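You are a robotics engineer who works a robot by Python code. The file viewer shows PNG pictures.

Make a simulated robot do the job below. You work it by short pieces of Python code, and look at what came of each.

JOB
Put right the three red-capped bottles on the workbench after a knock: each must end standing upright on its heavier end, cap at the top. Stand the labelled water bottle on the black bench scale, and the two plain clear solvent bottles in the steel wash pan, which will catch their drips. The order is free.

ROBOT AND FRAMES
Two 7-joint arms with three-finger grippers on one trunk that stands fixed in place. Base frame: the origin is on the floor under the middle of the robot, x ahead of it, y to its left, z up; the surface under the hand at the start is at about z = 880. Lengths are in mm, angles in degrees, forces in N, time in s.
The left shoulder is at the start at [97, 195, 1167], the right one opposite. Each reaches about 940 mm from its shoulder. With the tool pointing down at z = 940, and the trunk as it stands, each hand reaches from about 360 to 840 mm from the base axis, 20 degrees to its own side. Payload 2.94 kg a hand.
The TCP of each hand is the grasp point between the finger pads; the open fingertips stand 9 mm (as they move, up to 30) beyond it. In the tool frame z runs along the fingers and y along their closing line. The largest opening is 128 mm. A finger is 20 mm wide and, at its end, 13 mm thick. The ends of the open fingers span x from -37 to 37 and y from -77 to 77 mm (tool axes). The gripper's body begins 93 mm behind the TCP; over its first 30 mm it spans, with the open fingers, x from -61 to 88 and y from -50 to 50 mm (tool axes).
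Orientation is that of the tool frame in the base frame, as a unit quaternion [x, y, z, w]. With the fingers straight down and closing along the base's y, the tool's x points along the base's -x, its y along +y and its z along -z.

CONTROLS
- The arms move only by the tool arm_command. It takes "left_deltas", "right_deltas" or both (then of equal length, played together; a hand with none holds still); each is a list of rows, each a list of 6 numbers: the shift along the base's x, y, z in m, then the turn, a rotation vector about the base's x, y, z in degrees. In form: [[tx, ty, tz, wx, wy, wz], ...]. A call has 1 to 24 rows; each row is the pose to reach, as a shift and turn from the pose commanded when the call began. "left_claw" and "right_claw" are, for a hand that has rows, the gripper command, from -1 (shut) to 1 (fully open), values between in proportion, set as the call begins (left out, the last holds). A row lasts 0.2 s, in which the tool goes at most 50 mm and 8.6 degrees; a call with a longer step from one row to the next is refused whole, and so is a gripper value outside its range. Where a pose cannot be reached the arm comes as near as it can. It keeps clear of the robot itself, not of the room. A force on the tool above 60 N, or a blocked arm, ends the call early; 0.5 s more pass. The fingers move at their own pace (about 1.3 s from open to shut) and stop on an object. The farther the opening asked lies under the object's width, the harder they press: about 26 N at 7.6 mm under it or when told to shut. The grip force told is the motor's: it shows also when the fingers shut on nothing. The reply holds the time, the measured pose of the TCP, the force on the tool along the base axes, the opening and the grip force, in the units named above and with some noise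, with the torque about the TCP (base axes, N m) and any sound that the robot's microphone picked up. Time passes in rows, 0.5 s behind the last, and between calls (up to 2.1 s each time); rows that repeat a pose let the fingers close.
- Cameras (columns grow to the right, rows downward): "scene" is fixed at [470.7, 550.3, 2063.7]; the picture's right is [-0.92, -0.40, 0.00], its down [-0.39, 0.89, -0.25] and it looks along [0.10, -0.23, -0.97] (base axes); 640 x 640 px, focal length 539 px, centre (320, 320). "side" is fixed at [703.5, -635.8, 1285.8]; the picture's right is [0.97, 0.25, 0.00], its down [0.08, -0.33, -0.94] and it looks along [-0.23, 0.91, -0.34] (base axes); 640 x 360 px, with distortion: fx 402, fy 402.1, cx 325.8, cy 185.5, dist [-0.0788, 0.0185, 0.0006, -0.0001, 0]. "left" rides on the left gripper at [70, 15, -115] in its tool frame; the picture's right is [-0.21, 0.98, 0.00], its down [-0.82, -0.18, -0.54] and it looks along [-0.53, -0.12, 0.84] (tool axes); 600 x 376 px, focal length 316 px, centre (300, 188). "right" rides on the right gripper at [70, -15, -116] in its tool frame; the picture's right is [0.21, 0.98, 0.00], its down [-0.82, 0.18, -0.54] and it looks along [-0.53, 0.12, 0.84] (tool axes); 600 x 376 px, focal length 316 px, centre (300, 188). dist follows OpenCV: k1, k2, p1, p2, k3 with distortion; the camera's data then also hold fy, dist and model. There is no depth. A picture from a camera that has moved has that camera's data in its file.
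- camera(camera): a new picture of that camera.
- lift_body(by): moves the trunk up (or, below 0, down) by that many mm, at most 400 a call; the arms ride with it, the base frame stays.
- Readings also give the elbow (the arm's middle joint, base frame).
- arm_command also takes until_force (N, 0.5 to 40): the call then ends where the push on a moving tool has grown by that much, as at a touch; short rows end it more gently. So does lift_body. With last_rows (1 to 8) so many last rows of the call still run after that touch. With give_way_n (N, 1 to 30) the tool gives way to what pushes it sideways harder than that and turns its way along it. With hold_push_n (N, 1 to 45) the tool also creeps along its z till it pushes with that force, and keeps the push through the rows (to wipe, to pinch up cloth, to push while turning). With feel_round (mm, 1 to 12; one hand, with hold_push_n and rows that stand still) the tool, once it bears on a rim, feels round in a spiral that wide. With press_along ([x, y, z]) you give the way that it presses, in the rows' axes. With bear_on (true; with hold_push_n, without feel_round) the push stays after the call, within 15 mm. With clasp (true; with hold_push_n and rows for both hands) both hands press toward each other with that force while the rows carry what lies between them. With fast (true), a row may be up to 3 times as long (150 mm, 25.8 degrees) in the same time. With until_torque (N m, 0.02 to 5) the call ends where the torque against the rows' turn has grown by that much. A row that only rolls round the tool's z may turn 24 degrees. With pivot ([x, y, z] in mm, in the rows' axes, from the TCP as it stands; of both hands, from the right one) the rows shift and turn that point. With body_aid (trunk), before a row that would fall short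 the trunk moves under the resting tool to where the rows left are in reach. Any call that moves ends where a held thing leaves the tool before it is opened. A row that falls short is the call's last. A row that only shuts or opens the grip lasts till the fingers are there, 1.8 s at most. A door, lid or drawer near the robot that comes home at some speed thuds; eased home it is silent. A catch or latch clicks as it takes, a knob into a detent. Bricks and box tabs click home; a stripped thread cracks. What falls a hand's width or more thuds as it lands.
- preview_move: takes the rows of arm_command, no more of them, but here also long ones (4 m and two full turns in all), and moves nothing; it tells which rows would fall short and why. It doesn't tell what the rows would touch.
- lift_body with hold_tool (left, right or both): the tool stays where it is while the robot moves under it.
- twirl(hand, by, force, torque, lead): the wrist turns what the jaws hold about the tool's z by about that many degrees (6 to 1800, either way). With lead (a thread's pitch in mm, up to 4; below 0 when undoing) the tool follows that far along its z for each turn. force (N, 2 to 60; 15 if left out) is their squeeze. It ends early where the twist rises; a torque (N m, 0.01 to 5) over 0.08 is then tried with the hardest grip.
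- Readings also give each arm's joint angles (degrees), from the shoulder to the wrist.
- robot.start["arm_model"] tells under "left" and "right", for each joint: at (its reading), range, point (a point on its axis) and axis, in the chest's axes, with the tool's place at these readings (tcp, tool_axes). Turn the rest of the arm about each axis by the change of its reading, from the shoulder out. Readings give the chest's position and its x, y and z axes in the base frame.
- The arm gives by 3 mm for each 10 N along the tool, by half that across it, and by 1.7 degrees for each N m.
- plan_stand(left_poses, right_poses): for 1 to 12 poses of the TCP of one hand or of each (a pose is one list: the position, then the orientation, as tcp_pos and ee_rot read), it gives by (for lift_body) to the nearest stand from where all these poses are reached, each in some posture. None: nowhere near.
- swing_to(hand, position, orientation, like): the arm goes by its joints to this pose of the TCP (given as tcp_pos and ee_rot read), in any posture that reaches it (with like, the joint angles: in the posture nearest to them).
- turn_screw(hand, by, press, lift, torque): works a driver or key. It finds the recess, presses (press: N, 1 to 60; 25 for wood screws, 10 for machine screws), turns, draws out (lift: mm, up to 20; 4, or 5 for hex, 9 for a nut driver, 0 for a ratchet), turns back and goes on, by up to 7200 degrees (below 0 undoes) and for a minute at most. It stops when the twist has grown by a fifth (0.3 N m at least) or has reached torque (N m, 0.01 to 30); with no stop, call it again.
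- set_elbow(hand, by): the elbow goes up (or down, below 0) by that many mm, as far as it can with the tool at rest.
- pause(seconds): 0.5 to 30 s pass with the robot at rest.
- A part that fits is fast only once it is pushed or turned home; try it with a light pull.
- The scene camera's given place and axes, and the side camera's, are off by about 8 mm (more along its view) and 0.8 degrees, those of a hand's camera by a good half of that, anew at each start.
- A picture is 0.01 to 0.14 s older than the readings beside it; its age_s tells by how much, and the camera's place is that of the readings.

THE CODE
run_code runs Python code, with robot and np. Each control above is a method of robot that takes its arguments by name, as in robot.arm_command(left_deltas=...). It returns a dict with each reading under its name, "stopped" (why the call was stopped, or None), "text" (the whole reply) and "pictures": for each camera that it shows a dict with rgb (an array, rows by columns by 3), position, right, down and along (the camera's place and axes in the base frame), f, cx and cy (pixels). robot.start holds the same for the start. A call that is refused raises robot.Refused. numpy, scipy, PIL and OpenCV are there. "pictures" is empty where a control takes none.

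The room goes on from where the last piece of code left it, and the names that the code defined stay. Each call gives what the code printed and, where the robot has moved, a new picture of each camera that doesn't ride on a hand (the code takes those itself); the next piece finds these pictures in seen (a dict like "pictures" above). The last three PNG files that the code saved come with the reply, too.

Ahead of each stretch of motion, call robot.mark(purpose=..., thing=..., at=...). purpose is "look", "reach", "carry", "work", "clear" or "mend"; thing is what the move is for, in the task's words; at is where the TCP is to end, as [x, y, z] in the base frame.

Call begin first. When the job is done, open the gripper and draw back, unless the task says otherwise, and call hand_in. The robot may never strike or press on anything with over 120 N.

Request:
begin()

```text
The code runs in /workdir/runs/start0.
t: 0.0
left_tcp_pos: [421.2, 368.7, 1171.6]
left_ee_rot: [0.0, 1.0, 0.0, 0.0]
left_force: [-0.1, -0.1, -0.2]
left_ft_torque: [0.02, 0.0, 0.04]
left_finger_gap: 128.1
left_grip_force: 0.0
left_joint angles: [59.4, 127.9, -13.5, 112.8, 127.5, -92.9, 26.8]
left_elbow: [113.1, 497.2, 1373.6]
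right_tcp_pos: [560.5, -55.4, 1154.6]
right_ee_rot: [-0.001, 1.0, 0.0, 0.001]
right_force: [0.2, -1.2, -0.4]
right_ft_torque: [0.02, 0.0, -0.01]
right_finger_gap: 127.9
right_grip_force: 0.1
right_joint angles: [118.7, 54.4, -50.4, 96.0, -79.2, 115.2, -107.9]
right_elbow: [439.4, -331.9, 1244.7]
trunk travel left (down, up): [-386.0, 161.0]
chest position: [58.9, 0.2, 1177.9]
chest axes: [[0.8672, 0.0, -0.4979], [0.0, 1.0, 0.0], [0.4979, 0.0, 0.8672]]
at 0 s; pictures: scene, side
```

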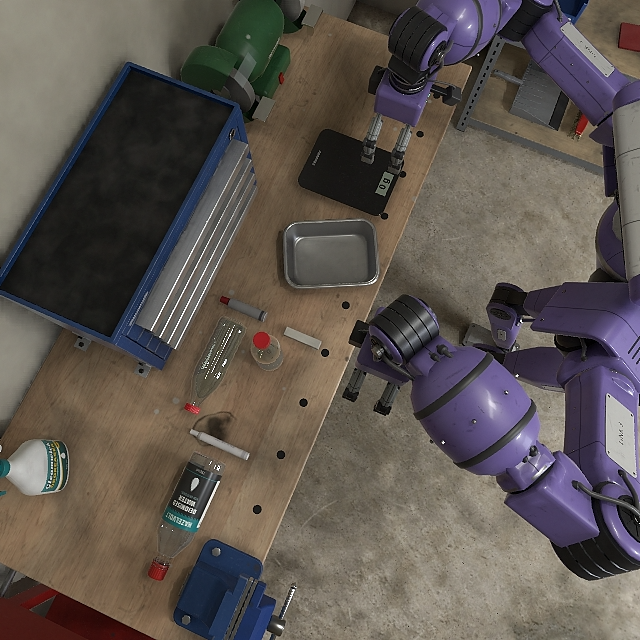

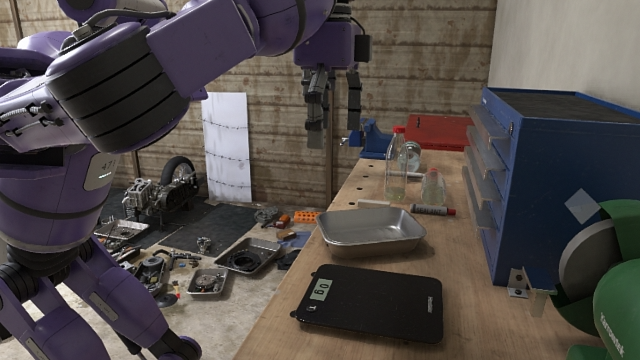

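```python
import numpy as np, cv2
from PIL import Image
s=robot.start
print(s.keys())
for k,v in s['pictures'].items():
    print(k,{a:b for a,b in v.items() if a!='rgb'})
print(s['arm_model'])
def crop(p,box,sc,name):
    im=Image.fromarray(p['rgb']).crop(box)
    im=im.resize((im.width*sc,im.height*sc),Image.BICUBIC); im.save(name)
P0=s['pictures']
crop(P0['scene'],(120,270,360,610),4,'a.png')
crop(P0['side'],(290,90,500,350),5,'b.png')
crop(P0['scene'],(250,100,450,320),5,'c.png')
```

```text
dict_keys(['stopped', 'text', 't', 'left_tcp_pos', 'left_ee_rot', 'left_force', 'left_ft_torque', 'left_finger_gap', 'left_grip_force', 'left_joint angles', 'left_elbow', 'right_tcp_pos', 'right_ee_rot', 'right_force', 'right_ft_torque', 'right_finger_gap', 'right_grip_force', 'right_joint angles', 'right_elbow', 'trunk travel left (down, up)', 'chest position', 'chest axes', 'pictures', 'arm_model'])
scene {'position': array([ 470.7,  550.3, 2063.7]), 'right': array([-0.9172, -0.3985,  0.    ]), 'down': array([-0.3856,  0.8875, -0.2522]), 'along': array([ 0.1005, -0.2313, -0.9677]), 'f': 539.4, 'cx': 320.0, 'cy': 320.0, 'age_s': 0.057}
right {'position': array([ 491. ,  -70.1, 1270.7]), 'right': array([-2.149e-01,  9.766e-01,  2.000e-04]), 'down': array([0.8208, 0.1805, 0.5419]), 'along': array([ 0.5292,  0.1167, -0.8405]), 'f': 316.0, 'cx': 300.0, 'cy': 188.0, 'age_s': 0.04}
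left {'position': array([ 351.5,  384. , 1288.3]), 'right': array([2.146e-01, 9.767e-01, 3.000e-04]), 'down': array([ 0.8213, -0.1806,  0.5411]), 'along': array([ 0.5285, -0.1159, -0.8409]), 'f': 316.0, 'cx': 300.0, 'cy': 188.0, 'age_s': 0.043}
side {'position': array([ 703.5, -635.8, 1285.8]), 'right': array([0.9693, 0.2457, 0.    ]), 'down': array([ 0.0827, -0.3261, -0.9417]), 'along': array([-0.2314,  0.9129, -0.3364]), 'f': 402.0, 'cx': 325.8, 'cy': 185.5, 'fy': 402.1, 'dist': array([-0.0788,  0.0185,  0.0006, -0.0001,  0.    ]), 'model': 'radial', 'age_s': 0.084}
{'left': {'at': [59.4, 127.95, -13.5, 112.82, 127.52, -92.9, 26.81], 'range': [[-66.0, 170.0], [-23.0, 147.0], [-147.0, 147.0], [2.0, 144.0], [-164.0, 164.0], [-115.0, 115.0], [-172.0, 172.0]], 'point': [[20.0, 125.6, 0.0], [38.6, 195.4, 10.1], [5.3, 287.2, 59.1], [-51.1, 497.0, 195.9], [28.8, 471.1, 270.0], [199.6, 368.1, 381.4], [227.0, 368.1, 333.7]], 'axis': [[0.0, -0.9553, -0.2955], [0.509, -0.2544, 0.8223], [0.3051, -0.84, -0.4487], [0.6638, 0.5254, -0.5323], [-0.7477, 0.4506, -0.4877], [-0.3912, -0.8924, -0.2247], [-0.4979, -0.0001, 0.8672]], 'slides': [False, False, False, False, False, False, False], 'tcp': [318.1, 368.1, 175.0], 'tool_axes': [[-0.8672, 0.0001, -0.4979], [0.0001, 1.0, 0.0001], [0.4979, 0.0001, -0.8672]]}, 'right': {'at': [118.75, 54.44, -50.39, 95.98, -79.22, 115.16, -107.88], 'range': [[-66.0, 170.0], [-23.0, 147.0], [-147.0, 147.0], [2.0, 144.0], [-164.0, 164.0], [-115.0, 115.0], [-172.0, 172.0]], 'point': [[20.0, -125.6, 0.0], [38.9, -189.2, 30.5], [115.1, -239.9, 90.0], [296.1, -332.9, 246.5], [321.3, -252.1, 319.8], [327.9, -55.3, 435.7], [355.3, -55.3, 388.0]], 'axis': [[0.0, -0.9553, 0.2955], [0.481, -0.2591, -0.8376], [0.6979, -0.4651, 0.5446], [-0.7089, -0.3401, 0.6179], [0.0289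, 0.8613, 0.5073], [-0.8249, 0.3072, -0.4746], [0.4987, 0.0001, -0.8668]], 'slides': [False, False, False, False, False, False, False], 'tcp': [446.6, -55.3, 229.4], 'tool_axes': [[-0.8668, 0.0001, -0.4987], [0.0001, 1.0, 0.0002], [0.4987, 0.0001, -0.8668]]}}
at 0 s; pictures: a.png, b.png, c.png
```

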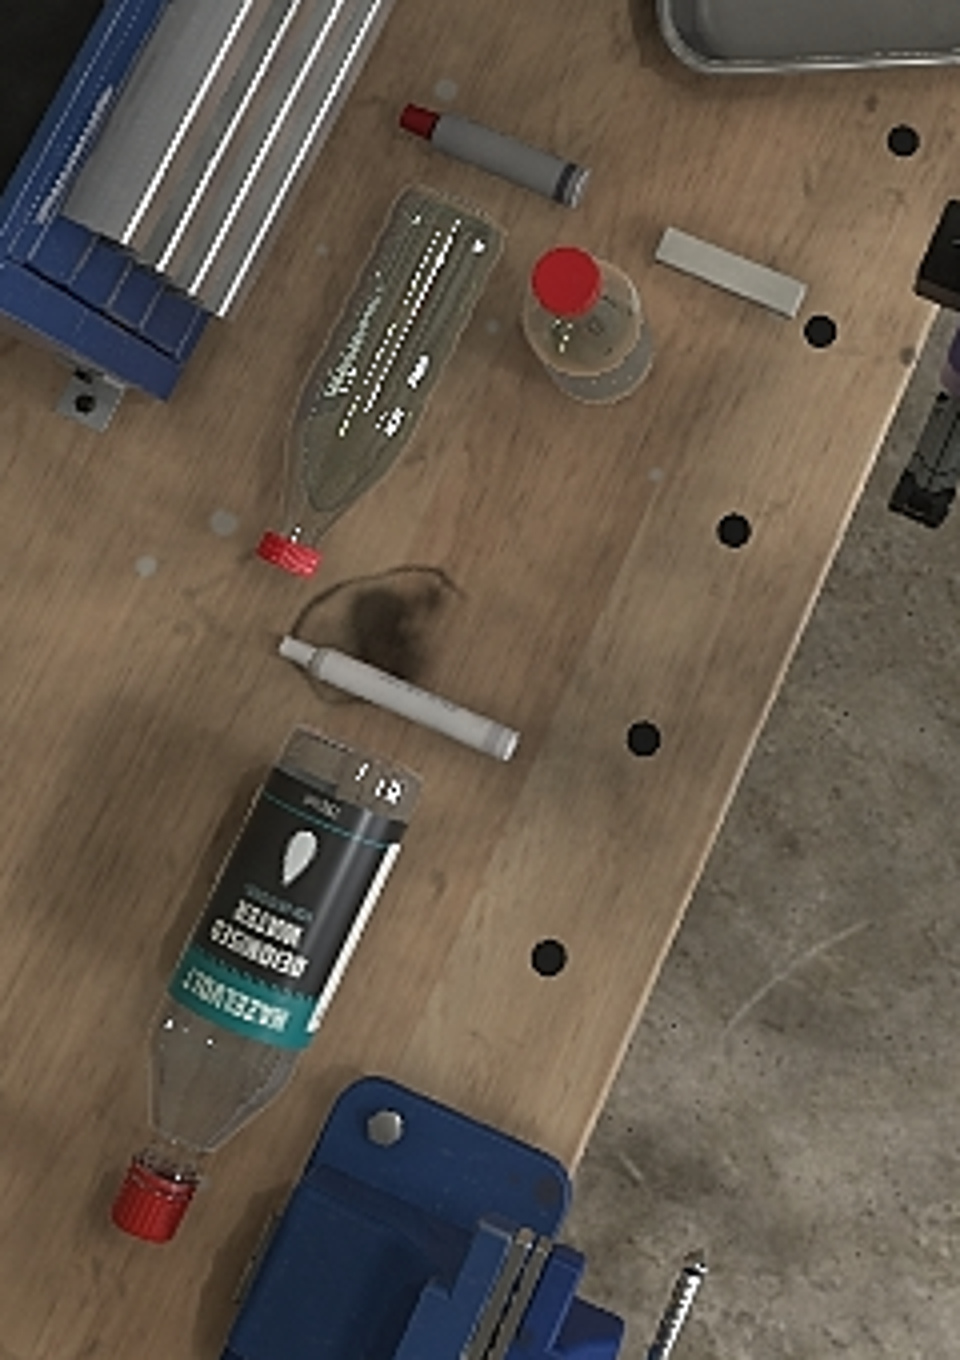

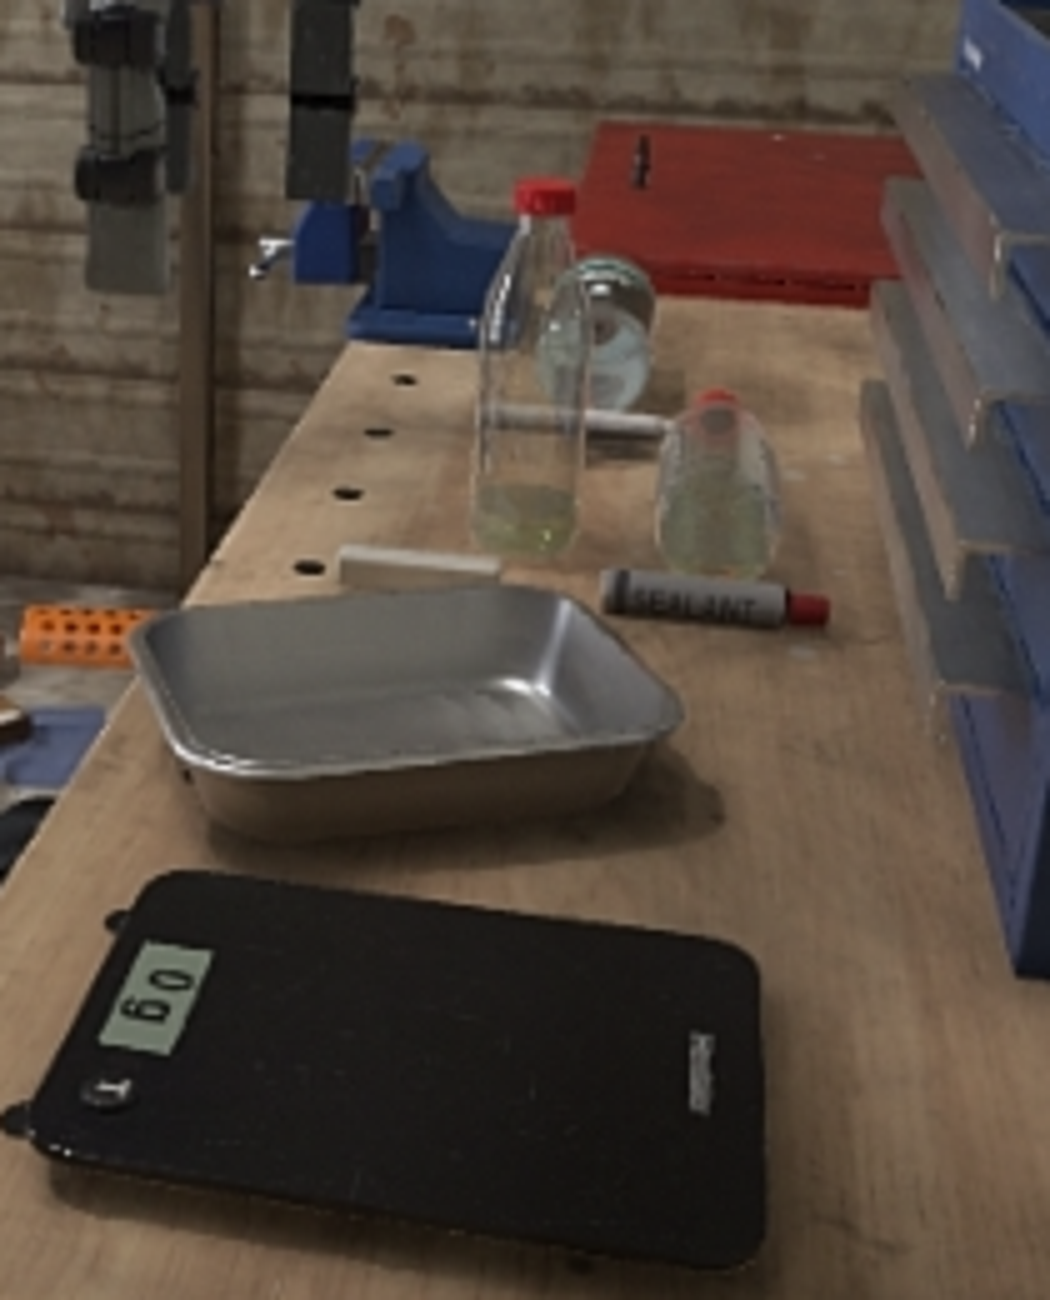

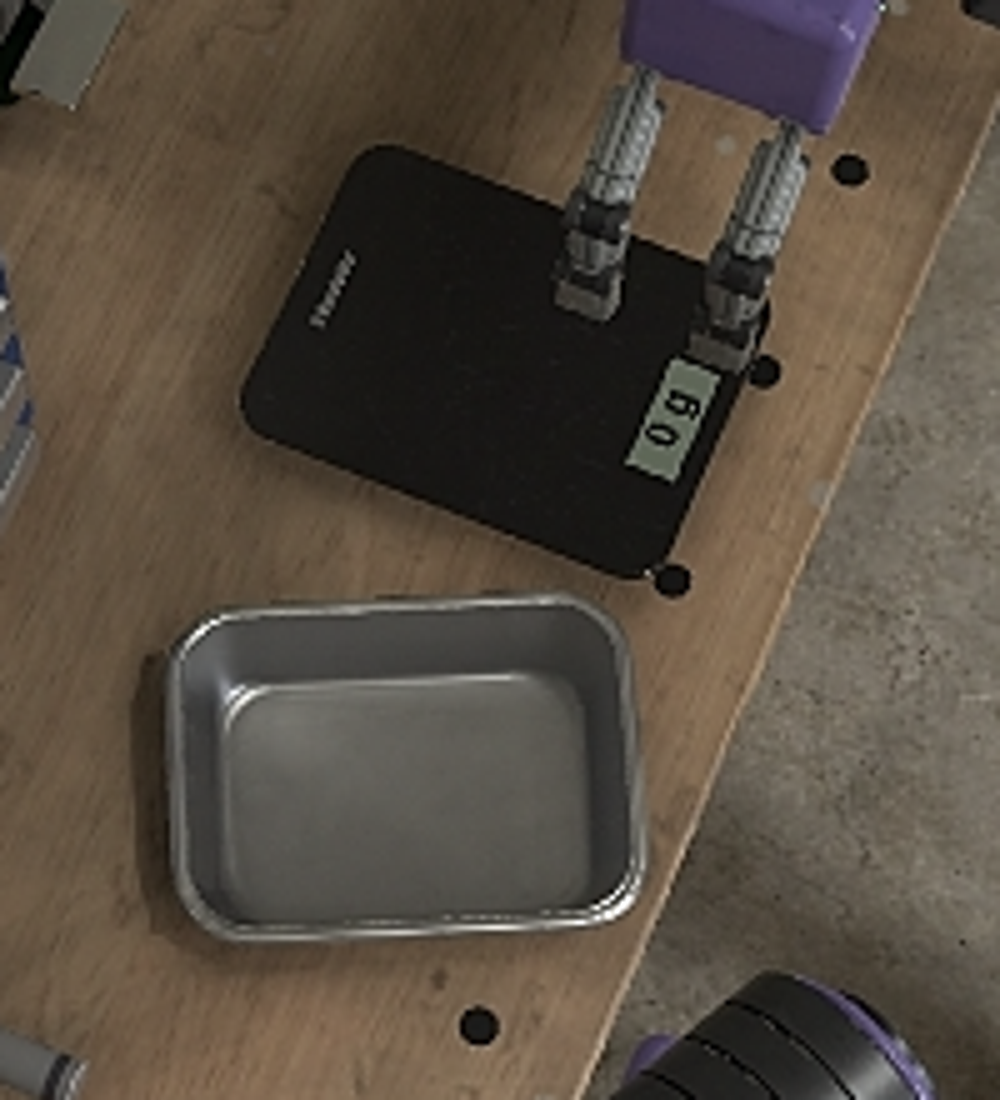

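```python
def ray(p,u,v):
    if 'dist' in p:
        K=np.array([[p['f'],0,p['cx']],[0,p['fy'],p['cy']],[0,0,1]])
        x,y=cv2.undistortPoints(np.array([[[u,v]]],float),K,np.array(p['dist']))[0,0]
    else:
        x=(u-p['cx'])/p['f'];y=(v-p['cy'])/p['f']
    d=np.array(p['along'])+x*np.array(p['right'])+y*np.array(p['down'])
    return np.array(p['position'],float),d/np.linalg.norm(d)
def onz(p,u,v,z):
    o,d=ray(p,u,v); return o+d*(z-o[2])/d[2]
def proj(p,X):
    X=np.array(X,float)-p['position']
    c=np.array([X@p['right'],X@p['down'],X@p['along']])
    x,y=c[0]/c[2],c[1]/c[2]
    if 'dist' in p:
        k1,k2,p1,p2,k3=p['dist'];r2=x*x+y*y;f=1+k1*r2+k2*r2*r2+k3*r2**3
        x,y=x*f+2*p1*x*y+p2*(r2+2*x*x),y*f+p1*(r2+2*y*y)+2*p2*x*y
        return np.array([p['cx']+p['f']*x,p['cy']+p['fy']*y])
    return np.array([p['cx']+p['f']*x,p['cy']+p['f']*y])
def tri(*obs):
    A=np.zeros((3,3));b=np.zeros(3);rs=[]
    for p,u,v in obs:
        o,d=ray(p,u,v);M=np.eye(3)-np.outer(d,d);A+=M;b+=M@o;rs.append((o,M))
    X=np.linalg.solve(A,b)
    return X.round(1),[round(float(np.linalg.norm(M@(X-o))),1) for o,M in rs]
crop(P0['left'],(0,0,600,376),2,'a.png')
crop(P0['right'],(0,0,600,376),2,'b.png')
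S=P0['scene'];D=P0['side']
print('cap standing',tri((S,120+566/4,270+281/4),(D,290+546/5,90+182/5)))
print('hole',tri((S,120+820/4,270+331/4),(D,290+310/5,90+567/5)))
print('hole',tri((S,120+734/4,270+531/4),(D,290+347/5,90+493/5)))
print('hole',tri((S,120+643/4,270+739/4),(D,290+377/5,90+432/5)))
print('hole',tri((S,120+549/4,270+958/4),(D,290+404/5,90+379/5)))
print('sealant cap',tri((S,120+404/4,270+116/4),(D,290+829/5,90+610/5)))
print('lcd',tri((S,250+673/5,100+420/5),(D,290+156/5,90+998/5)))
```

```text
cap standing (array([ 646.1,  394.7, 1085.6]), [10.1, 10.1])
hole (array([541.3, 331.3, 886.9]), [11.7, 11.7])
hole (array([540.5, 451.2, 885.9]), [11.6, 11.6])
hole (array([539.8, 570.5, 885. ]), [12.1, 12.1])
hole (array([539.3, 689.9, 885.1]), [11.5, 11.5])
sealant cap (array([803.5, 316.2, 898.3]), [12.0, 12.0])
lcd (array([571.4, -96. , 907.1]), [12.1, 12.1])
at 0 s; pictures: a.png, b.png
```

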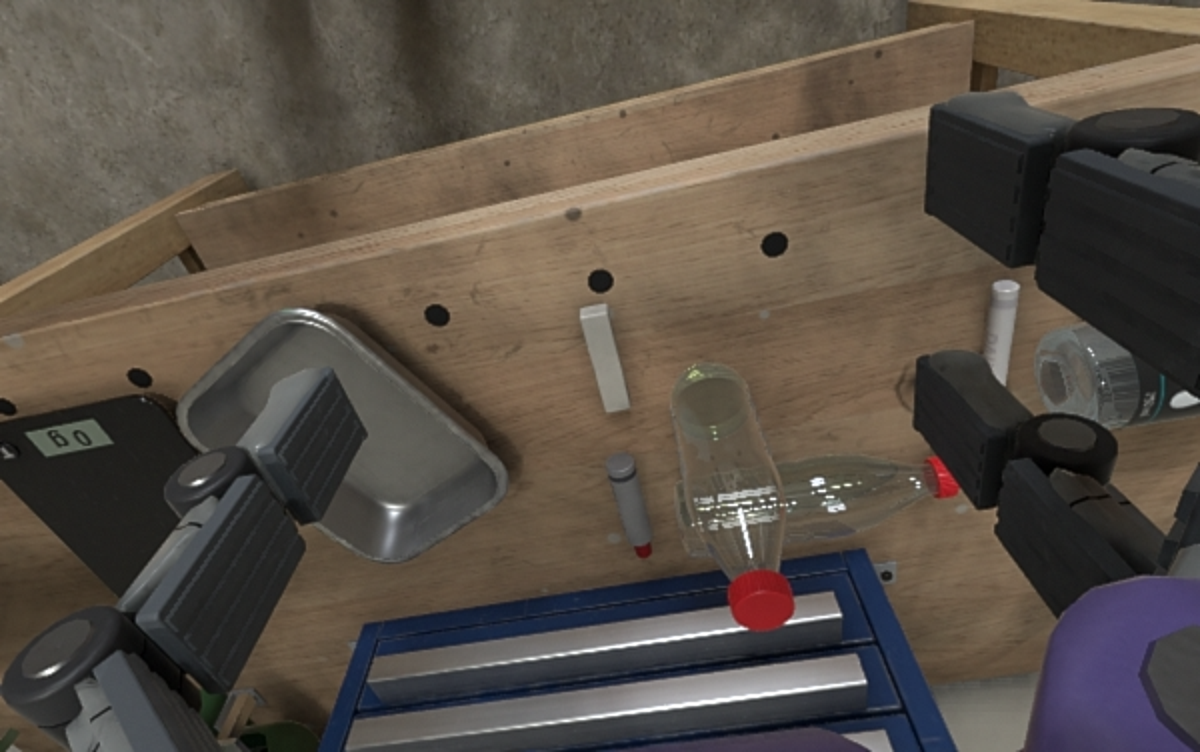

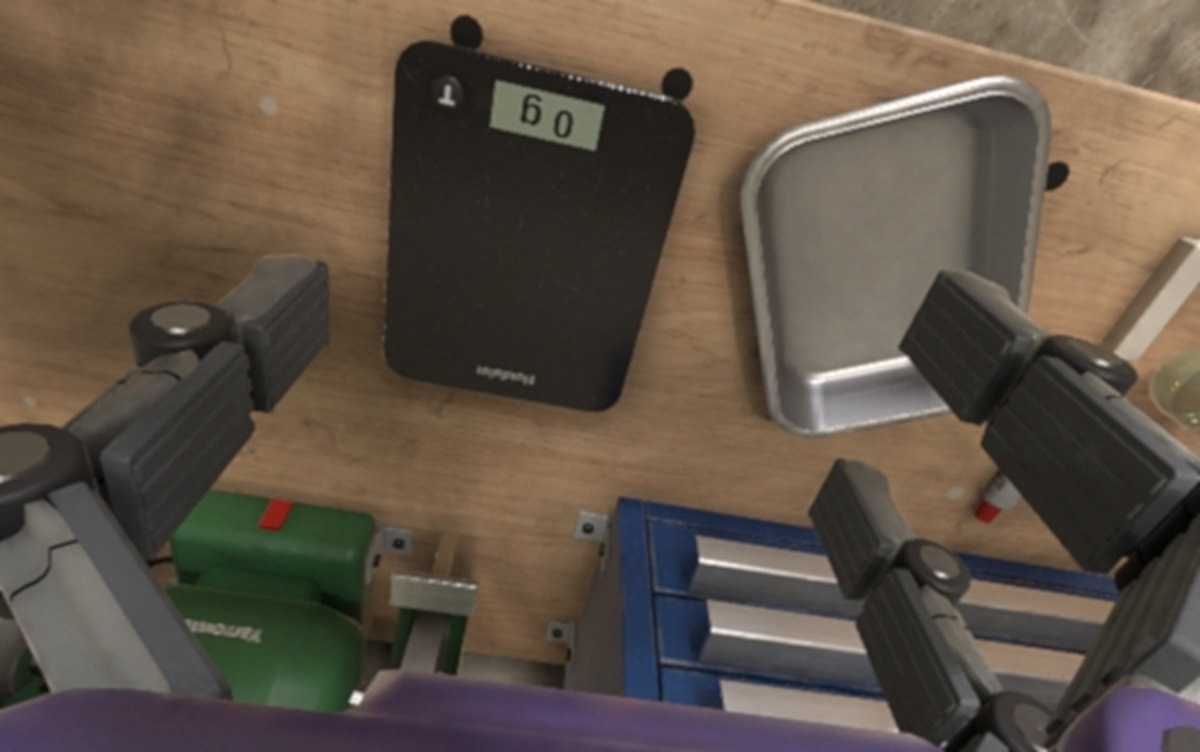

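```python
from scipy.optimize import least_squares
from scipy.spatial.transform import Rotation as R
def blob(p,u,v,r=8):
    g=p['rgb'].astype(float).mean(2);u0,v0=int(round(u)),int(round(v))
    w=g[v0-r:v0+r+1,u0-r:u0+r+1];bg=np.percentile(w,75);m=np.clip((bg-w)/(bg-w.min())-0.3,0,0.5)
    yy,xx=np.mgrid[-r:r+1,-r:r+1]
    return (u0+(m*xx).sum()/m.sum()+.5,v0+(m*yy).sum()/m.sum()+.5)
L=P0['left'];Rr=P0['right']
obs={
 'h451':{'scene':blob(S,303.5,402.7),'side':blob(D,290+347/5,90+493/5,4),'left':blob(L,387.5,122,10)},
 'h331':{'scene':blob(S,325,352.7,6),'side':blob(D,290+310/5,90+567/5,4),'left':blob(L,300,140.5,9)},
 'h211':{'scene':blob(S,345.6,305),'left':blob(L,218.5,157.5,10)},
 'h571':{'scene':blob(S,280.7,454.7),'side':blob(D,290+377/5,90+432/5,4)},
 'h691':{'scene':blob(S,257.2,509.5),'side':blob(D,290+404/5,90+379/5,4)},
 'h-29':{'scene':(250+672/5,100+580/5),'left':(70,189),'right':(338.5,41.8)},
 'h-149':{'scene':(250+764/5,100+372/5),'right':(233,16)},
 'lcd':{'scene':(250+673/5,100+420/5),'side':(290+156/5,90+998/5),'left':(69/2,437/2),'right':(547/2,116/2)},
 'cap':{'scene':(120+566/4,270+280/4),'side':(290+546/5,90+182/5),'left':(762/2,606/2)},
 'scap':{'scene':(120+418/4,270+121/4),'side':(290+808/5,90+609/5),'left':(643/2,549/2),'right':(988/2,511/2)},
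 'spot':{'scene':(120+446/4,270+90/4),'left':(614/2,538/2),'right':(954/2,493/2),'side':(290+803/5,90+653/5)},
 'spot2':{'scene':(250+725/5,100+145/5),'right':(268/2,105/2)},
 'spot3':{'scene':(120+656/4,270+475/4),'left':(764/2,314/2)},
 'logo':{'scene':(250+333/5,100+289/5),'right':(506/2,375/2),'side':(290+701/5,90+1073/5)},
 'bolt':{'scene':(120+86/4,270+403/4),'left':(886/2,575/2)},
}
cams=['scene','side','left','right'];names=list(obs)
def adj(p,x):
    q=dict(p);r=R.from_rotvec(np.radians(x[3:6]))
    q['position']=p['position']+x[:3]
    for k in('right','down','along'):q[k]=r.apply(p[k])
    return q
X0=np.array([tri(*[(P0[c],*uv) for c,uv in obs[n].items()])[0] for n in names])
def res(x):
    C={c:adj(P0[c],x[6*i:6*i+6]) for i,c in enumerate(cams)}
    X=x[25:].reshape(-1,3);r=[]
    for n,Xi in zip(names,X):
        for c,uv in obs[n].items(): r+=list((proj(C[c],Xi)-uv)/(0.4 if n[0]=='h' else 0.8))
        if n[0]=='h' or n.startswith('spot'): r.append((Xi[2]-x[24])/0.3)
    for i,c in enumerate(cams):
        sp,sr=(6,0.5) if i<2 else (3,0.3)
        r+=list(x[6*i:6*i+3]/sp)+list(x[6*i+3:6*i+6]/sr)
    r.append((x[24]-880)/6)
    return np.array(r)
sol=least_squares(res,np.r_[np.zeros(24),880,X0.ravel()])
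print(sol.cost,sol.x[:24].reshape(4,6).round(2),sol.x[24])
for n,Xi in zip(names,sol.x[25:].reshape(-1,3)):print(n,Xi.round(1))
C={c:adj(P0[c],sol.x[6*i:6*i+6]) for i,c in enumerate(cams)}
ZT=sol.x[24]
print(np.round(sol.fun,1))
```

```text
7.857434001837855 [[-6.43  4.02  2.14  0.41  0.64 -0.13]
 [ 3.5   2.87 -3.18  0.2  -0.28  0.03]
 [ 2.56 -1.1  -1.61  0.2  -0.03 -0.23]
 [-1.82 -0.62  1.86  0.05 -0.    0.16]] 880.0416440791892
h451 [532.7 465.3 880. ]
h331 [533.  344.9 880.1]
h211 [533.1 224.4 880. ]
h571 [532.2 584.9 880. ]
h691 [532.  705.2 880. ]
h-29 [533.5 -15.6 880.1]
h-149 [ 533.6 -135.4  880. ]
lcd [562.5 -84.2 898.3]
cap [ 639.   404.7 1079.7]
scap [788.4 326.3 893.4]
spot [785.4 300.8 880. ]
spot2 [ 595.9 -243.5  880. ]
spot3 [584.  454.1 880. ]
logo [738.6 -82.5 898.4]
bolt [887.2 543.6 884.3]
[-0.4  0.3 -0.3 -0.3 -0.3  0.1 -0.  -0.1 -0.   0.   0.2 -0.  -0.1  0.1
 -0.  -0.3  0.1 -0.1  0.   0.1 -0.1  0.1 -0.3 -0.1  0.  -0.   0.  -0.1
 -0.   0.3  0.1  0.1 -0.3 -0.2  0.2  0.1 -0.2 -0.2  0.1 -0.1 -0.   0.2
 -0.2  0.4 -0.1  0.3  0.4 -0.  -0.5  0.5  0.1 -0.4  1.3  0.2  0.6 -0.1
 -0.2  0.5 -0.4 -0.3 -0.8  0.2  0.2 -0.1 -0.2 -0.2  0.4  0.3 -0.2 -0.
 -0.2 -0.1  0.1  0.3 -0.1  0.1  0.   0.1  0.   0.   0.1 -0.   0.2  0.1
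  0.   0.2 -0.1  0.1 -0.   0.5 -0.3  0.2 -1.1  0.7  0.4  0.8  1.3 -0.3
  0.6  0.5 -0.5  0.4 -0.6  0.1  0.9 -0.4 -0.5  0.7 -0.1 -0.8 -0.6 -0.2
  0.6  0.2 -0.   0.5  0. ]
at 0 s; pictures: none, as the robot has not moved
```

```python
S,D,L,Rr=[C[c] for c in cams]
sa=lambda u,v:(120+u/4,270+v/4)
sb=lambda u,v:(290+u/5,90+v/5)
sc=lambda u,v:(250+u/5,100+v/5)
np.set_printoptions(precision=1,suppress=True)
print('lying solvent cap',tri((S,*sa(288,554)),(L,940/2,477/2)))
for z in (910,):
    for n,uv in dict(captop=(283,568),base=(458,205),b1=(400,195),b2=(508,240),m1=(325,352),m2=(437,397),s1=(298,420),s2=(400,460)).items(): print(n,onz(S,*sa(*uv),z))
print('water')
for n,uv in dict(captop=(143,1235),cap1=(113,1205),cap2=(182,1230),base=(360,748),b1=(272,768),b2=(408,822),s1=(170,997),s2=(308,1048),n=(175,1150)).items(): print(n,onz(S,*sa(*uv),917))
print('pan rim')
print(tri((S,*sc(190,632)),(D,*sb(680,715)),(Rr,785/2,425/2)))
print(tri((S,*sc(610,615)),(D,*sb(195,762)),(Rr,757/2,155/2),(L,180/2,405/2)))
print(tri((S,*sc(630,905)),(D,*sb(140,620)),(Rr,1035/2,88/2),(L,300/2,312/2)))
print(tri((S,*sc(195,922)),(D,*sb(550,590)),(L,507/2,480/2)))
for uv in [(235,700),(570,685),(578,905),(240,915)]: print('floor',onz(S,*sc(*uv),883))
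for uv in [(375,148),(243,415),(645,575),(770,290)]: print('scale',onz(S,*sc(*uv),898.5))
for uv in [(405,48),(690,112),(612,403),(390,370),(448,92)]: print('scale R',onz(Rr,uv[0]/2,uv[1]/2,898.5))
print('toolbox handle low',tri((S,*sa(222,316)),(L,833/2,592/2),(D,*sb(862,382))))
print('toolbox handle 2',tri((S,*sa(192,294)),(L,857/2,655/2),(D,*sb(872,283))))
print('toolbox handle 4',tri((S,*sa(128,246)),(D,*sb(897,77))))
print('toolbox top corner',tri((S,109,340),(D,483,88)), tri((S,237,103),(D,519,118)))
print('marker',onz(S,*sa(282,647),888),onz(S,*sa(517,746),888))
print('chalk',onz(S,*sa(662,245),890),onz(S,*sa(802,300),890))
print('sealant',onz(S,*sa(402,117),890),onz(S,*sa(585,190),890))
crop(S,(130,500,330,640),6,'a.png')
crop(D,(330,100,450,220),9,'b.png')
crop(L,(320,150,600,330),5,'c.png')
```

```text
lying solvent cap (array([742.2, 572.4, 911.1]), [0.4, 0.4])
captop [741.8 579.7 910. ]
base [742.3 364.5 910. ]
b1 [774.1 372.1 910. ]
b2 [708.6 371.4 910. ]
m1 [772.9 467.2 910. ]
m2 [706.7 465.2 910. ]
s1 [769.7 506.1 910. ]
s2 [710.1 503.7 910. ]
water
captop [657.8 895.4 917. ]
cap1 [677.6 889.1 917. ]
cap2 [641.4 885.8 917. ]
base [662.5 645.9 917. ]
b1 [699.6 672.8 917. ]
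b2 [623.8 669.1 917. ]
s1 [696.4 792.4 917. ]
s2 [622.2 786.5 917. ]
n [661.3 854.8 917. ]
pan rim
(array([723.6, 116. , 923.7]), [1.2, 3.7, 3.8])
(array([548.6,  32.7, 921.1]), [2.6, 4.1, 5.1, 6.3])
(array([490.9, 157.4, 924.2]), [1.1, 0.7, 1.1, 1.0])
(array([663.5, 242.5, 922. ]), [1.4, 1.7, 2.7])
floor [699.2 124.5 883. ]
floor [557.8  54.7 883. ]
floor [513.4 153.8 883. ]
floor [654.1 220.3 883. ]
scale [ 750.6 -161.1  898.5]
scale [751.5  -4.  898.5]
scale [545.3  -4.  898.5]
scale [ 545.4 -166.4  898.5]
scale R [ 546.  -163.   898.5]
scale R [543.6  -7.  898.5]
scale R [745.4  -4.2 898.5]
scale R [ 751.6 -162.3  898.5]
scale R [ 562.5 -138.9  898.5]
toolbox handle low (array([812.5, 476.1, 961.3]), [4.0, 9.8, 7.2])
toolbox handle 2 (array([ 812.7,  476.2, 1017. ]), [4.6, 9.9, 7.2])
toolbox handle 4 (array([ 813.7,  476.2, 1135.2]), [0.3, 0.3])
toolbox top corner (array([ 852. ,  521.7, 1178.9]), [3.9, 3.9]) (array([ 850.3,   28.2, 1181.3]), [4.0, 4.0])
marker [728.8 617.7 888. ] [591.9 614.4 888. ]
chalk [632.8 336.7 890. ] [548.7 334.3 890. ]
sealant [798.3 327.5 890. ] [685.5 325.  890. ]
at 0 s; pictures: a.png, b.png, c.png
```

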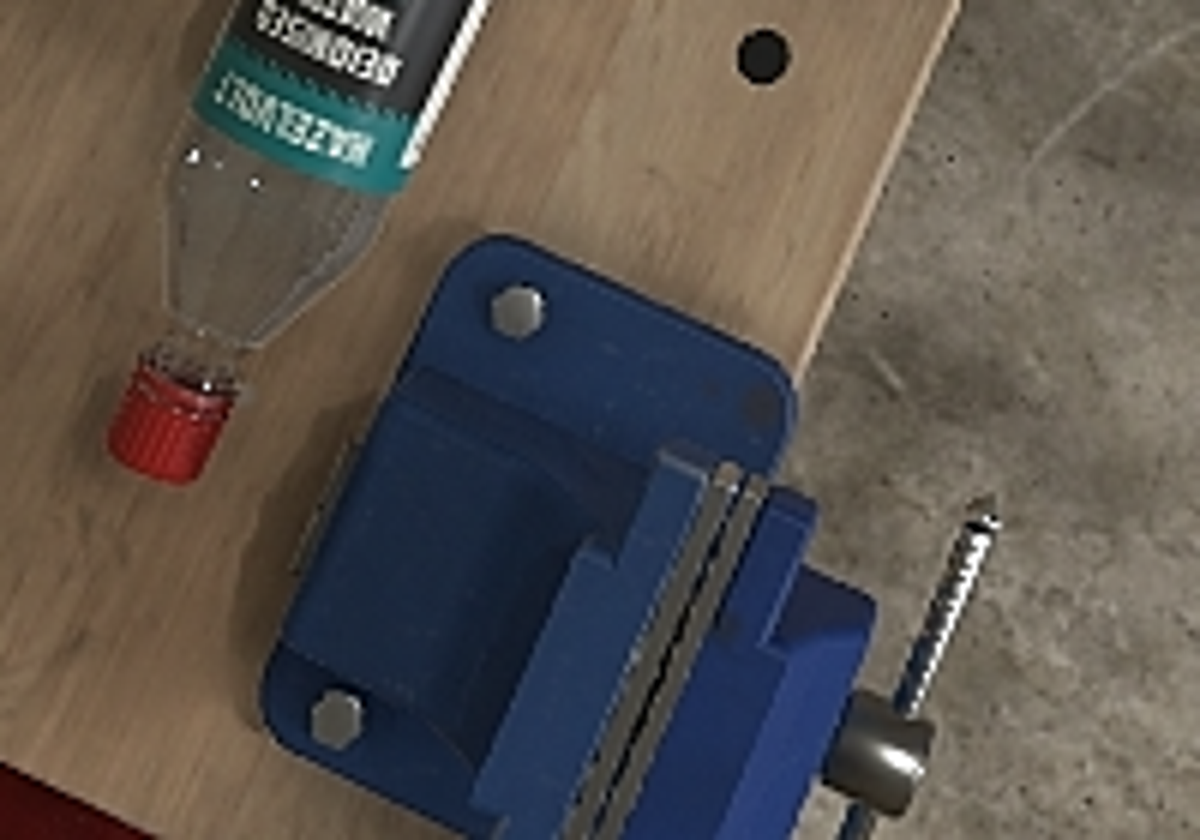

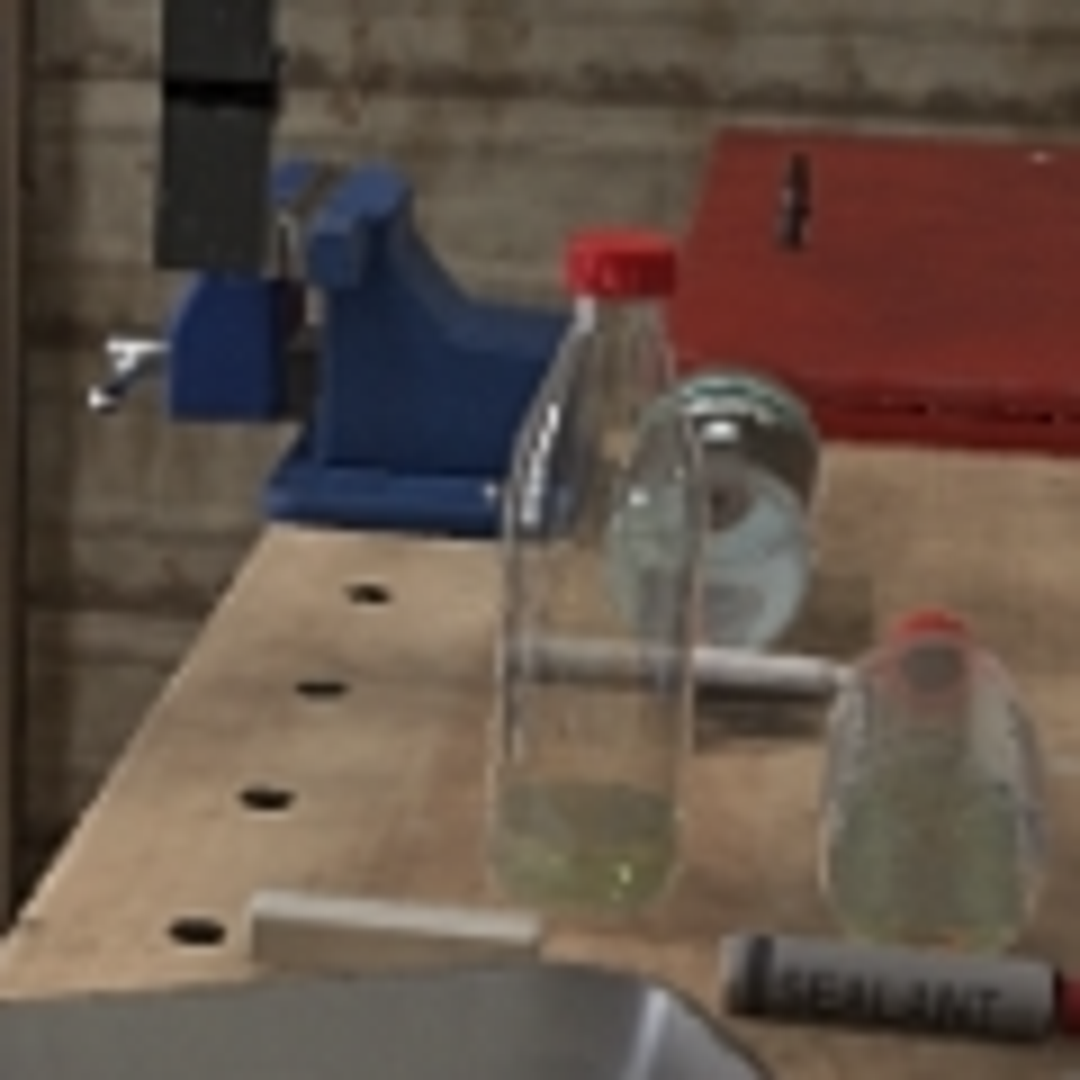

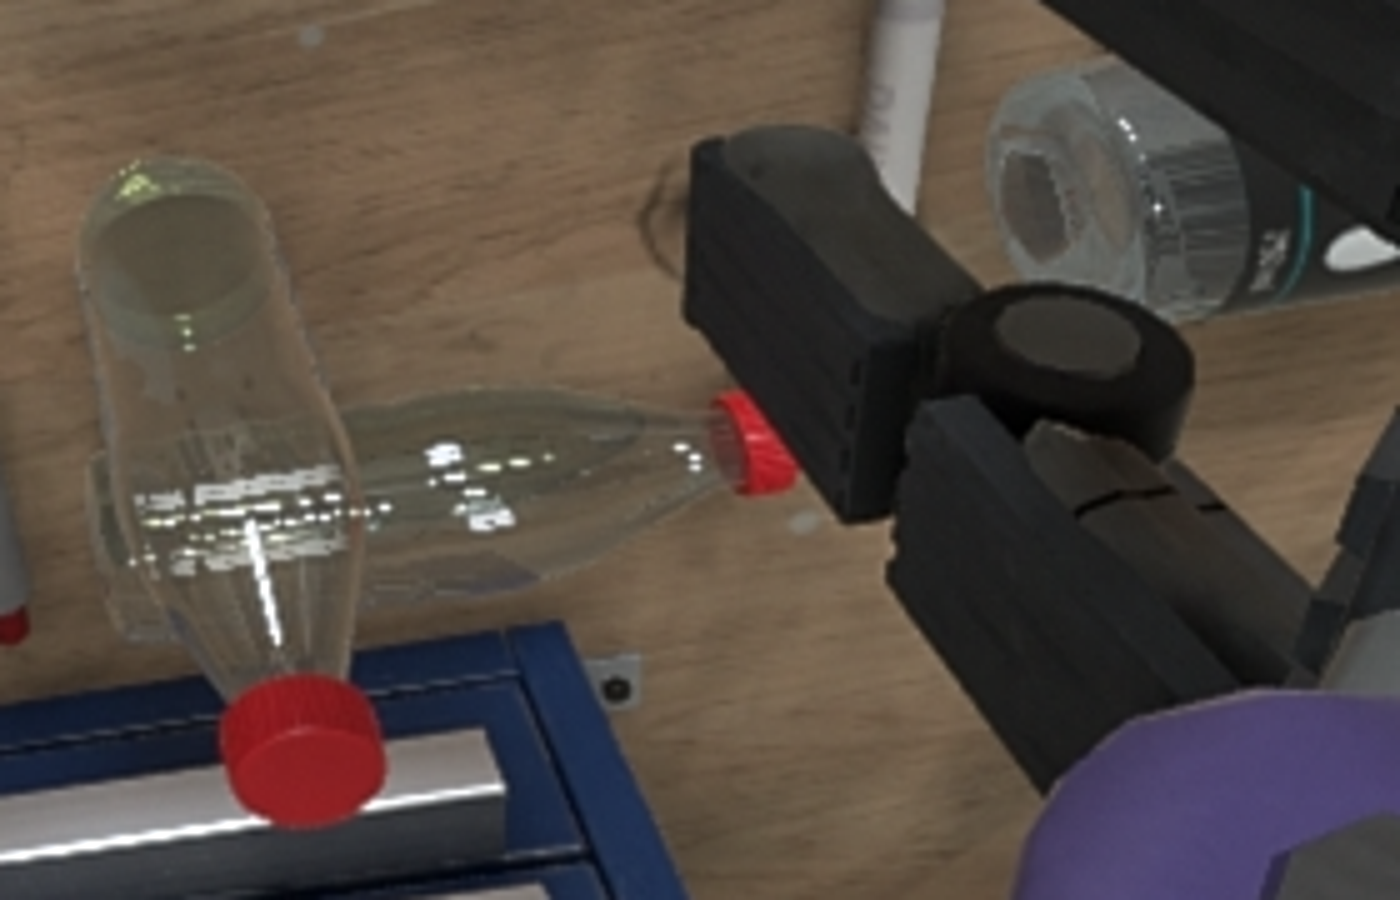

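```python
def tool_pt(p,tcp,q,u,v,ax,val):
    o,d=ray(p,u,v);Ri=R.from_quat(q).inv();o=Ri.apply(o-np.array(tcp));d=Ri.apply(d)
    return o+d*(val-o[ax])/d[ax]
for uv in [(332,368),(367,434),(312,521),(272,455),(258,478),(304,545),(230,690),(160,630)]:
    print('thumb',tool_pt(L,s['left_tcp_pos'],s['left_ee_rot'],uv[0]/2,uv[1]/2,1,-64))
for uv in [(932,105),(925,212),(1012,265),(1027,140),(917,360),(915,425),(980,508),(988,435),(1060,165),(1037,283)]:
    print('fing',tool_pt(L,s['left_tcp_pos'],s['left_ee_rot'],uv[0]/2,uv[1]/2,1,64))
for uv in [(205,468),(167,490),(245,455),(52,660),(8,690),(120,620)]:
    print('thumb knuckle',tool_pt(L,s['left_tcp_pos'],s['left_ee_rot'],uv[0]/2,uv[1]/2,0,10))
def ortho(p,z,x0,x1,y0,y1,sc,name):
    xs=np.arange(x1,x0,-1/sc);ys=np.arange(y1,y0,-1/sc)
    Y,X=np.meshgrid(ys,xs);P=np.stack([X,Y,np.full_like(X,z)],-1).reshape(-1,3)
    uv=proj(p,P)-.5
    im=cv2.remap(p['rgb'],uv[0].reshape(X.shape).astype('f4'),uv[1].reshape(X.shape).astype('f4'),cv2.INTER_CUBIC)
    im=np.ascontiguousarray(im);ov=im.copy()
    for x in range(int(np.ceil(x0/20))*20,x1,20):
        r=int((x1-x)*sc);cv2.line(ov,(0,r),(im.shape[1],r),(0,255,255),1);cv2.putText(im,str(x),(0,r),0,.4,(255,255,0))
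    for y in range(int(np.ceil(y0/20))*20,y1,20):
        c=int((y1-y)*sc);cv2.line(ov,(c,0),(c,im.shape[0]),(0,255,255),1);cv2.putText(im,str(y),(c,10),0,.4,(255,255,0))
    im=cv2.addWeighted(im,.82,ov,.18,0)
    Image.fromarray(im).save(name)
ortho(S,882,470,750,0,280,3.5,'a.png')
ortho(Rr,882,470,750,0,280,3.5,'b.png')
ortho(S,915,480,860,300,940,2,'c.png')
```

```text
thumb [  4.  -64.   11.1]
thumb [-16. -64.  11.]
thumb [-13.  -64.  -21.8]
thumb [  4.4 -64.  -21. ]
thumb [  4.1 -64.  -27.3]
thumb [-14.  -64.  -27.3]
thumb [-14.  -64.  -57.4]
thumb [  3.6 -64.  -58.7]
fing [36.7 64.  -3.3]
fing [18.1 64.  -3. ]
fing [ 19.8  64.  -31.1]
fing [ 37.1  64.  -30.7]
fing [-14.   64.   -3.1]
fing [-30.7  64.   -3.8]
fing [-28.5  64.  -31.6]
fing [-11.7  64.  -31. ]
fing [ 35.8  64.  -37.9]
fing [ 19.7  64.  -37.2]
thumb knuckle [ 10.  -69.9 -29.6]
thumb knuckle [ 10.  -74.5 -34.1]
thumb knuckle [ 10.  -63.  -27.9]
thumb knuckle [ 10.  -70.2 -66.5]
thumb knuckle [ 10.  -73.4 -70.1]
thumb knuckle [ 10.  -63.9 -61.6]
at 0 s; pictures: a.png, b.png, c.png
```

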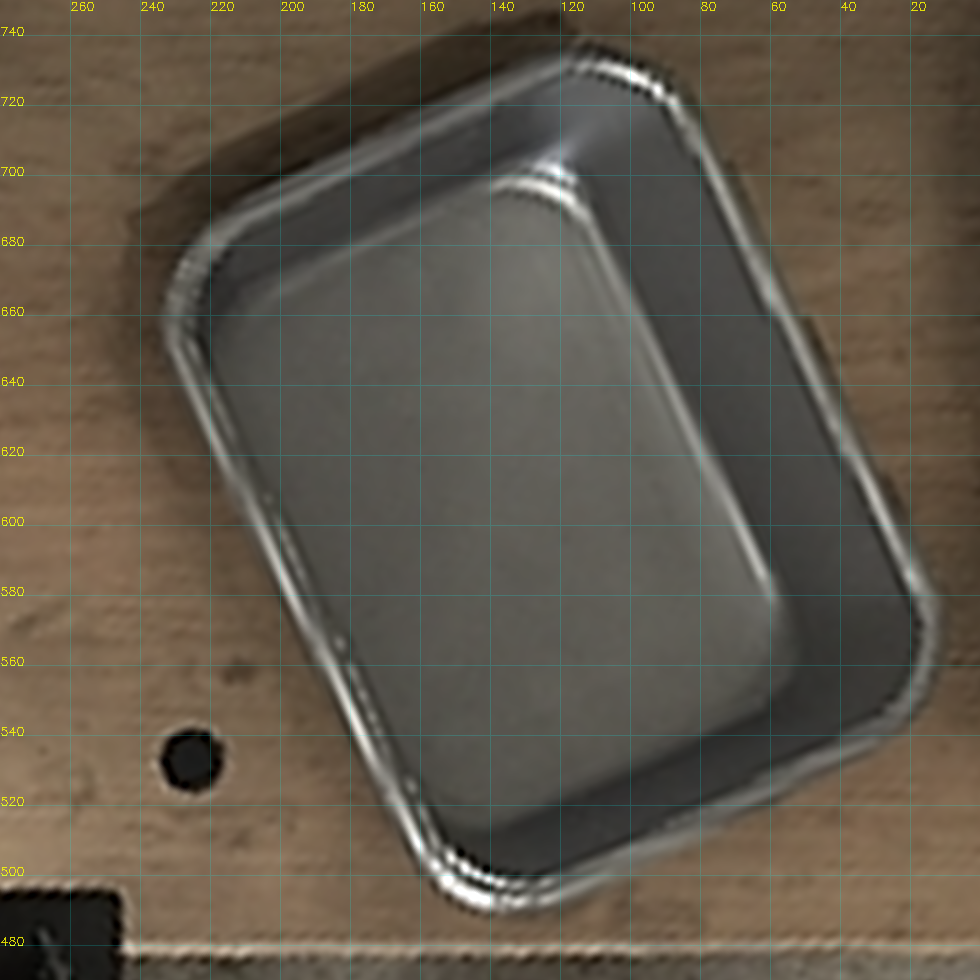

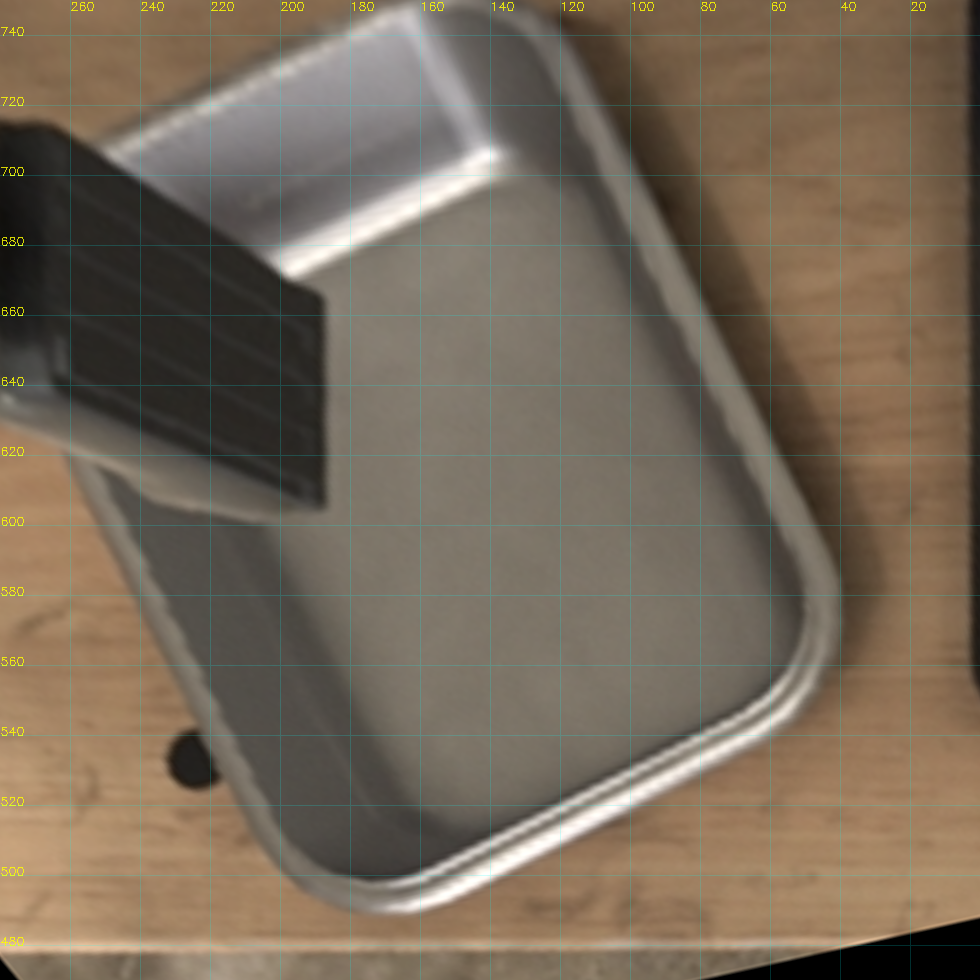

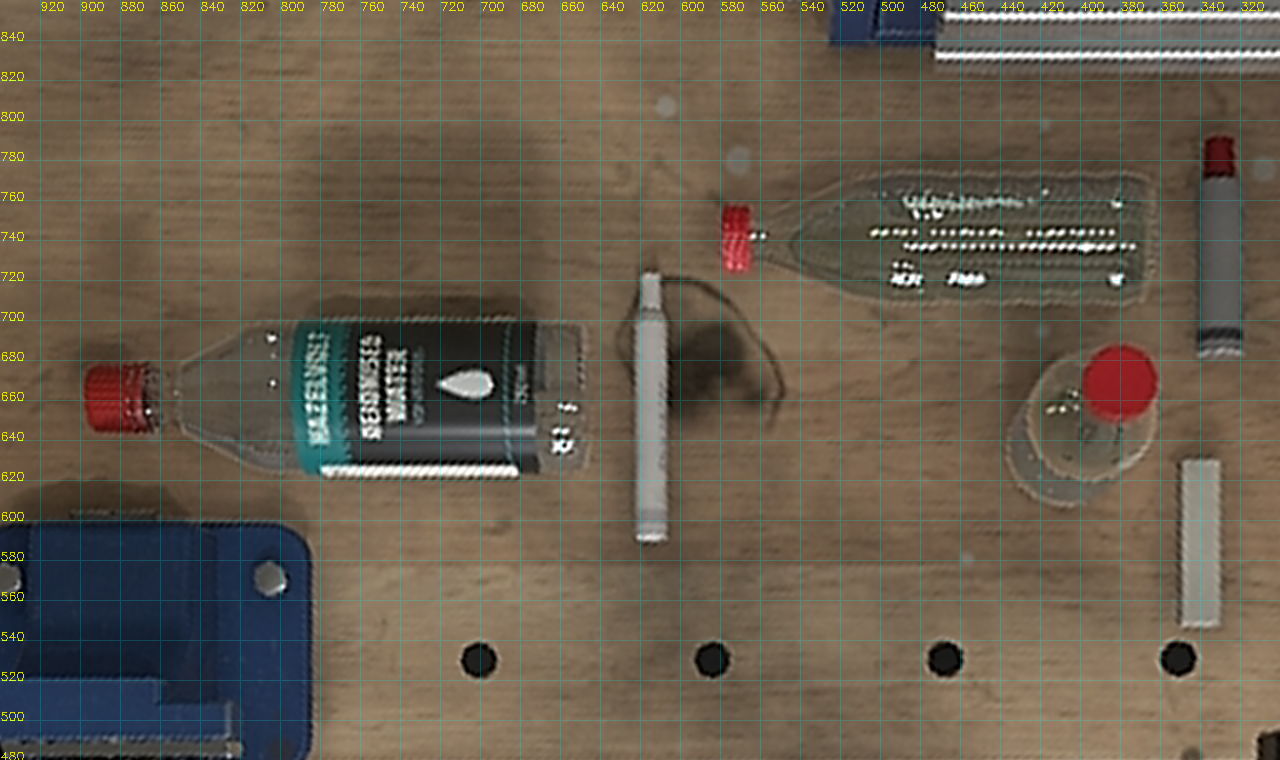

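```python
Rx=lambda a:R.from_euler('x',a,degrees=True);Ry=lambda a:R.from_euler('y',a,degrees=True);Rz=lambda a:R.from_euler('z',a,degrees=True)
Rdown=R.from_quat([0,1,0,0])
def lying(a,t):  # a: tilt toward the base end, t: lean about the bottle's axis (pointing +x)
    return Ry(-t)*Rx(-a)*Rz(-90)*Rdown
def upr(a,yaw): # a: pitch below horizontal; camera on top
    return Rz(yaw)*Ry(a)*R.from_matrix(np.array([[0,0,1],[0,-1,0],[1,0,0]]).T)
print(lying(20,10).as_matrix().round(2).T.tolist(),upr(20,0).as_matrix().round(2).T.tolist())
pose=lambda p,r:list(map(float,p))+list(map(float,r.as_quat()))
for a in(-20,-10,0,10,20):
  for t in (0,10,20,30):
    r=robot.plan_stand(left_poses=[pose([661,740,925],lying(a,t))]);print('W',a,t,r['text'][:200].replace('\n',' | '))
for a in(0,15,30):
  for t in (0,10,20):
    r=robot.plan_stand(left_poses=[pose([741,455,920],lying(a,t))]);print('B',a,t,r['text'][:200].replace('\n',' | '))
```

```text
[[0.06, 0.94, -0.34], [0.98, 0.0, 0.17], [0.16, -0.34, -0.93]] [[0.34, 0.0, 0.94], [0.0, -1.0, 0.0], [0.94, 0.0, -0.34]]
W -20 0 by: None
W -20 10 by: None
W -20 20 by: -100.0
W -20 30 by: -100.0
W -10 0 by: None
W -10 10 by: None
W -10 20 by: None
W -10 30 by: -100.0
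W 0 0 by: None
W 0 10 by: None
W 0 20 by: None
W 0 30 by: None
W 10 0 by: None
W 10 10 by: None
W 10 20 by: None
W 10 30 by: None
W 20 0 by: None
W 20 10 by: None
W 20 20 by: None
W 20 30 by: None
B 0 0 by: None
B 0 10 by: -100.0
B 0 20 by: -100.0
B 15 0 by: None
B 15 10 by: None
B 15 20 by: -100.0
B 30 0 by: None
B 30 10 by: None
B 30 20 by: None
at 0 s; pictures: scene, side
```

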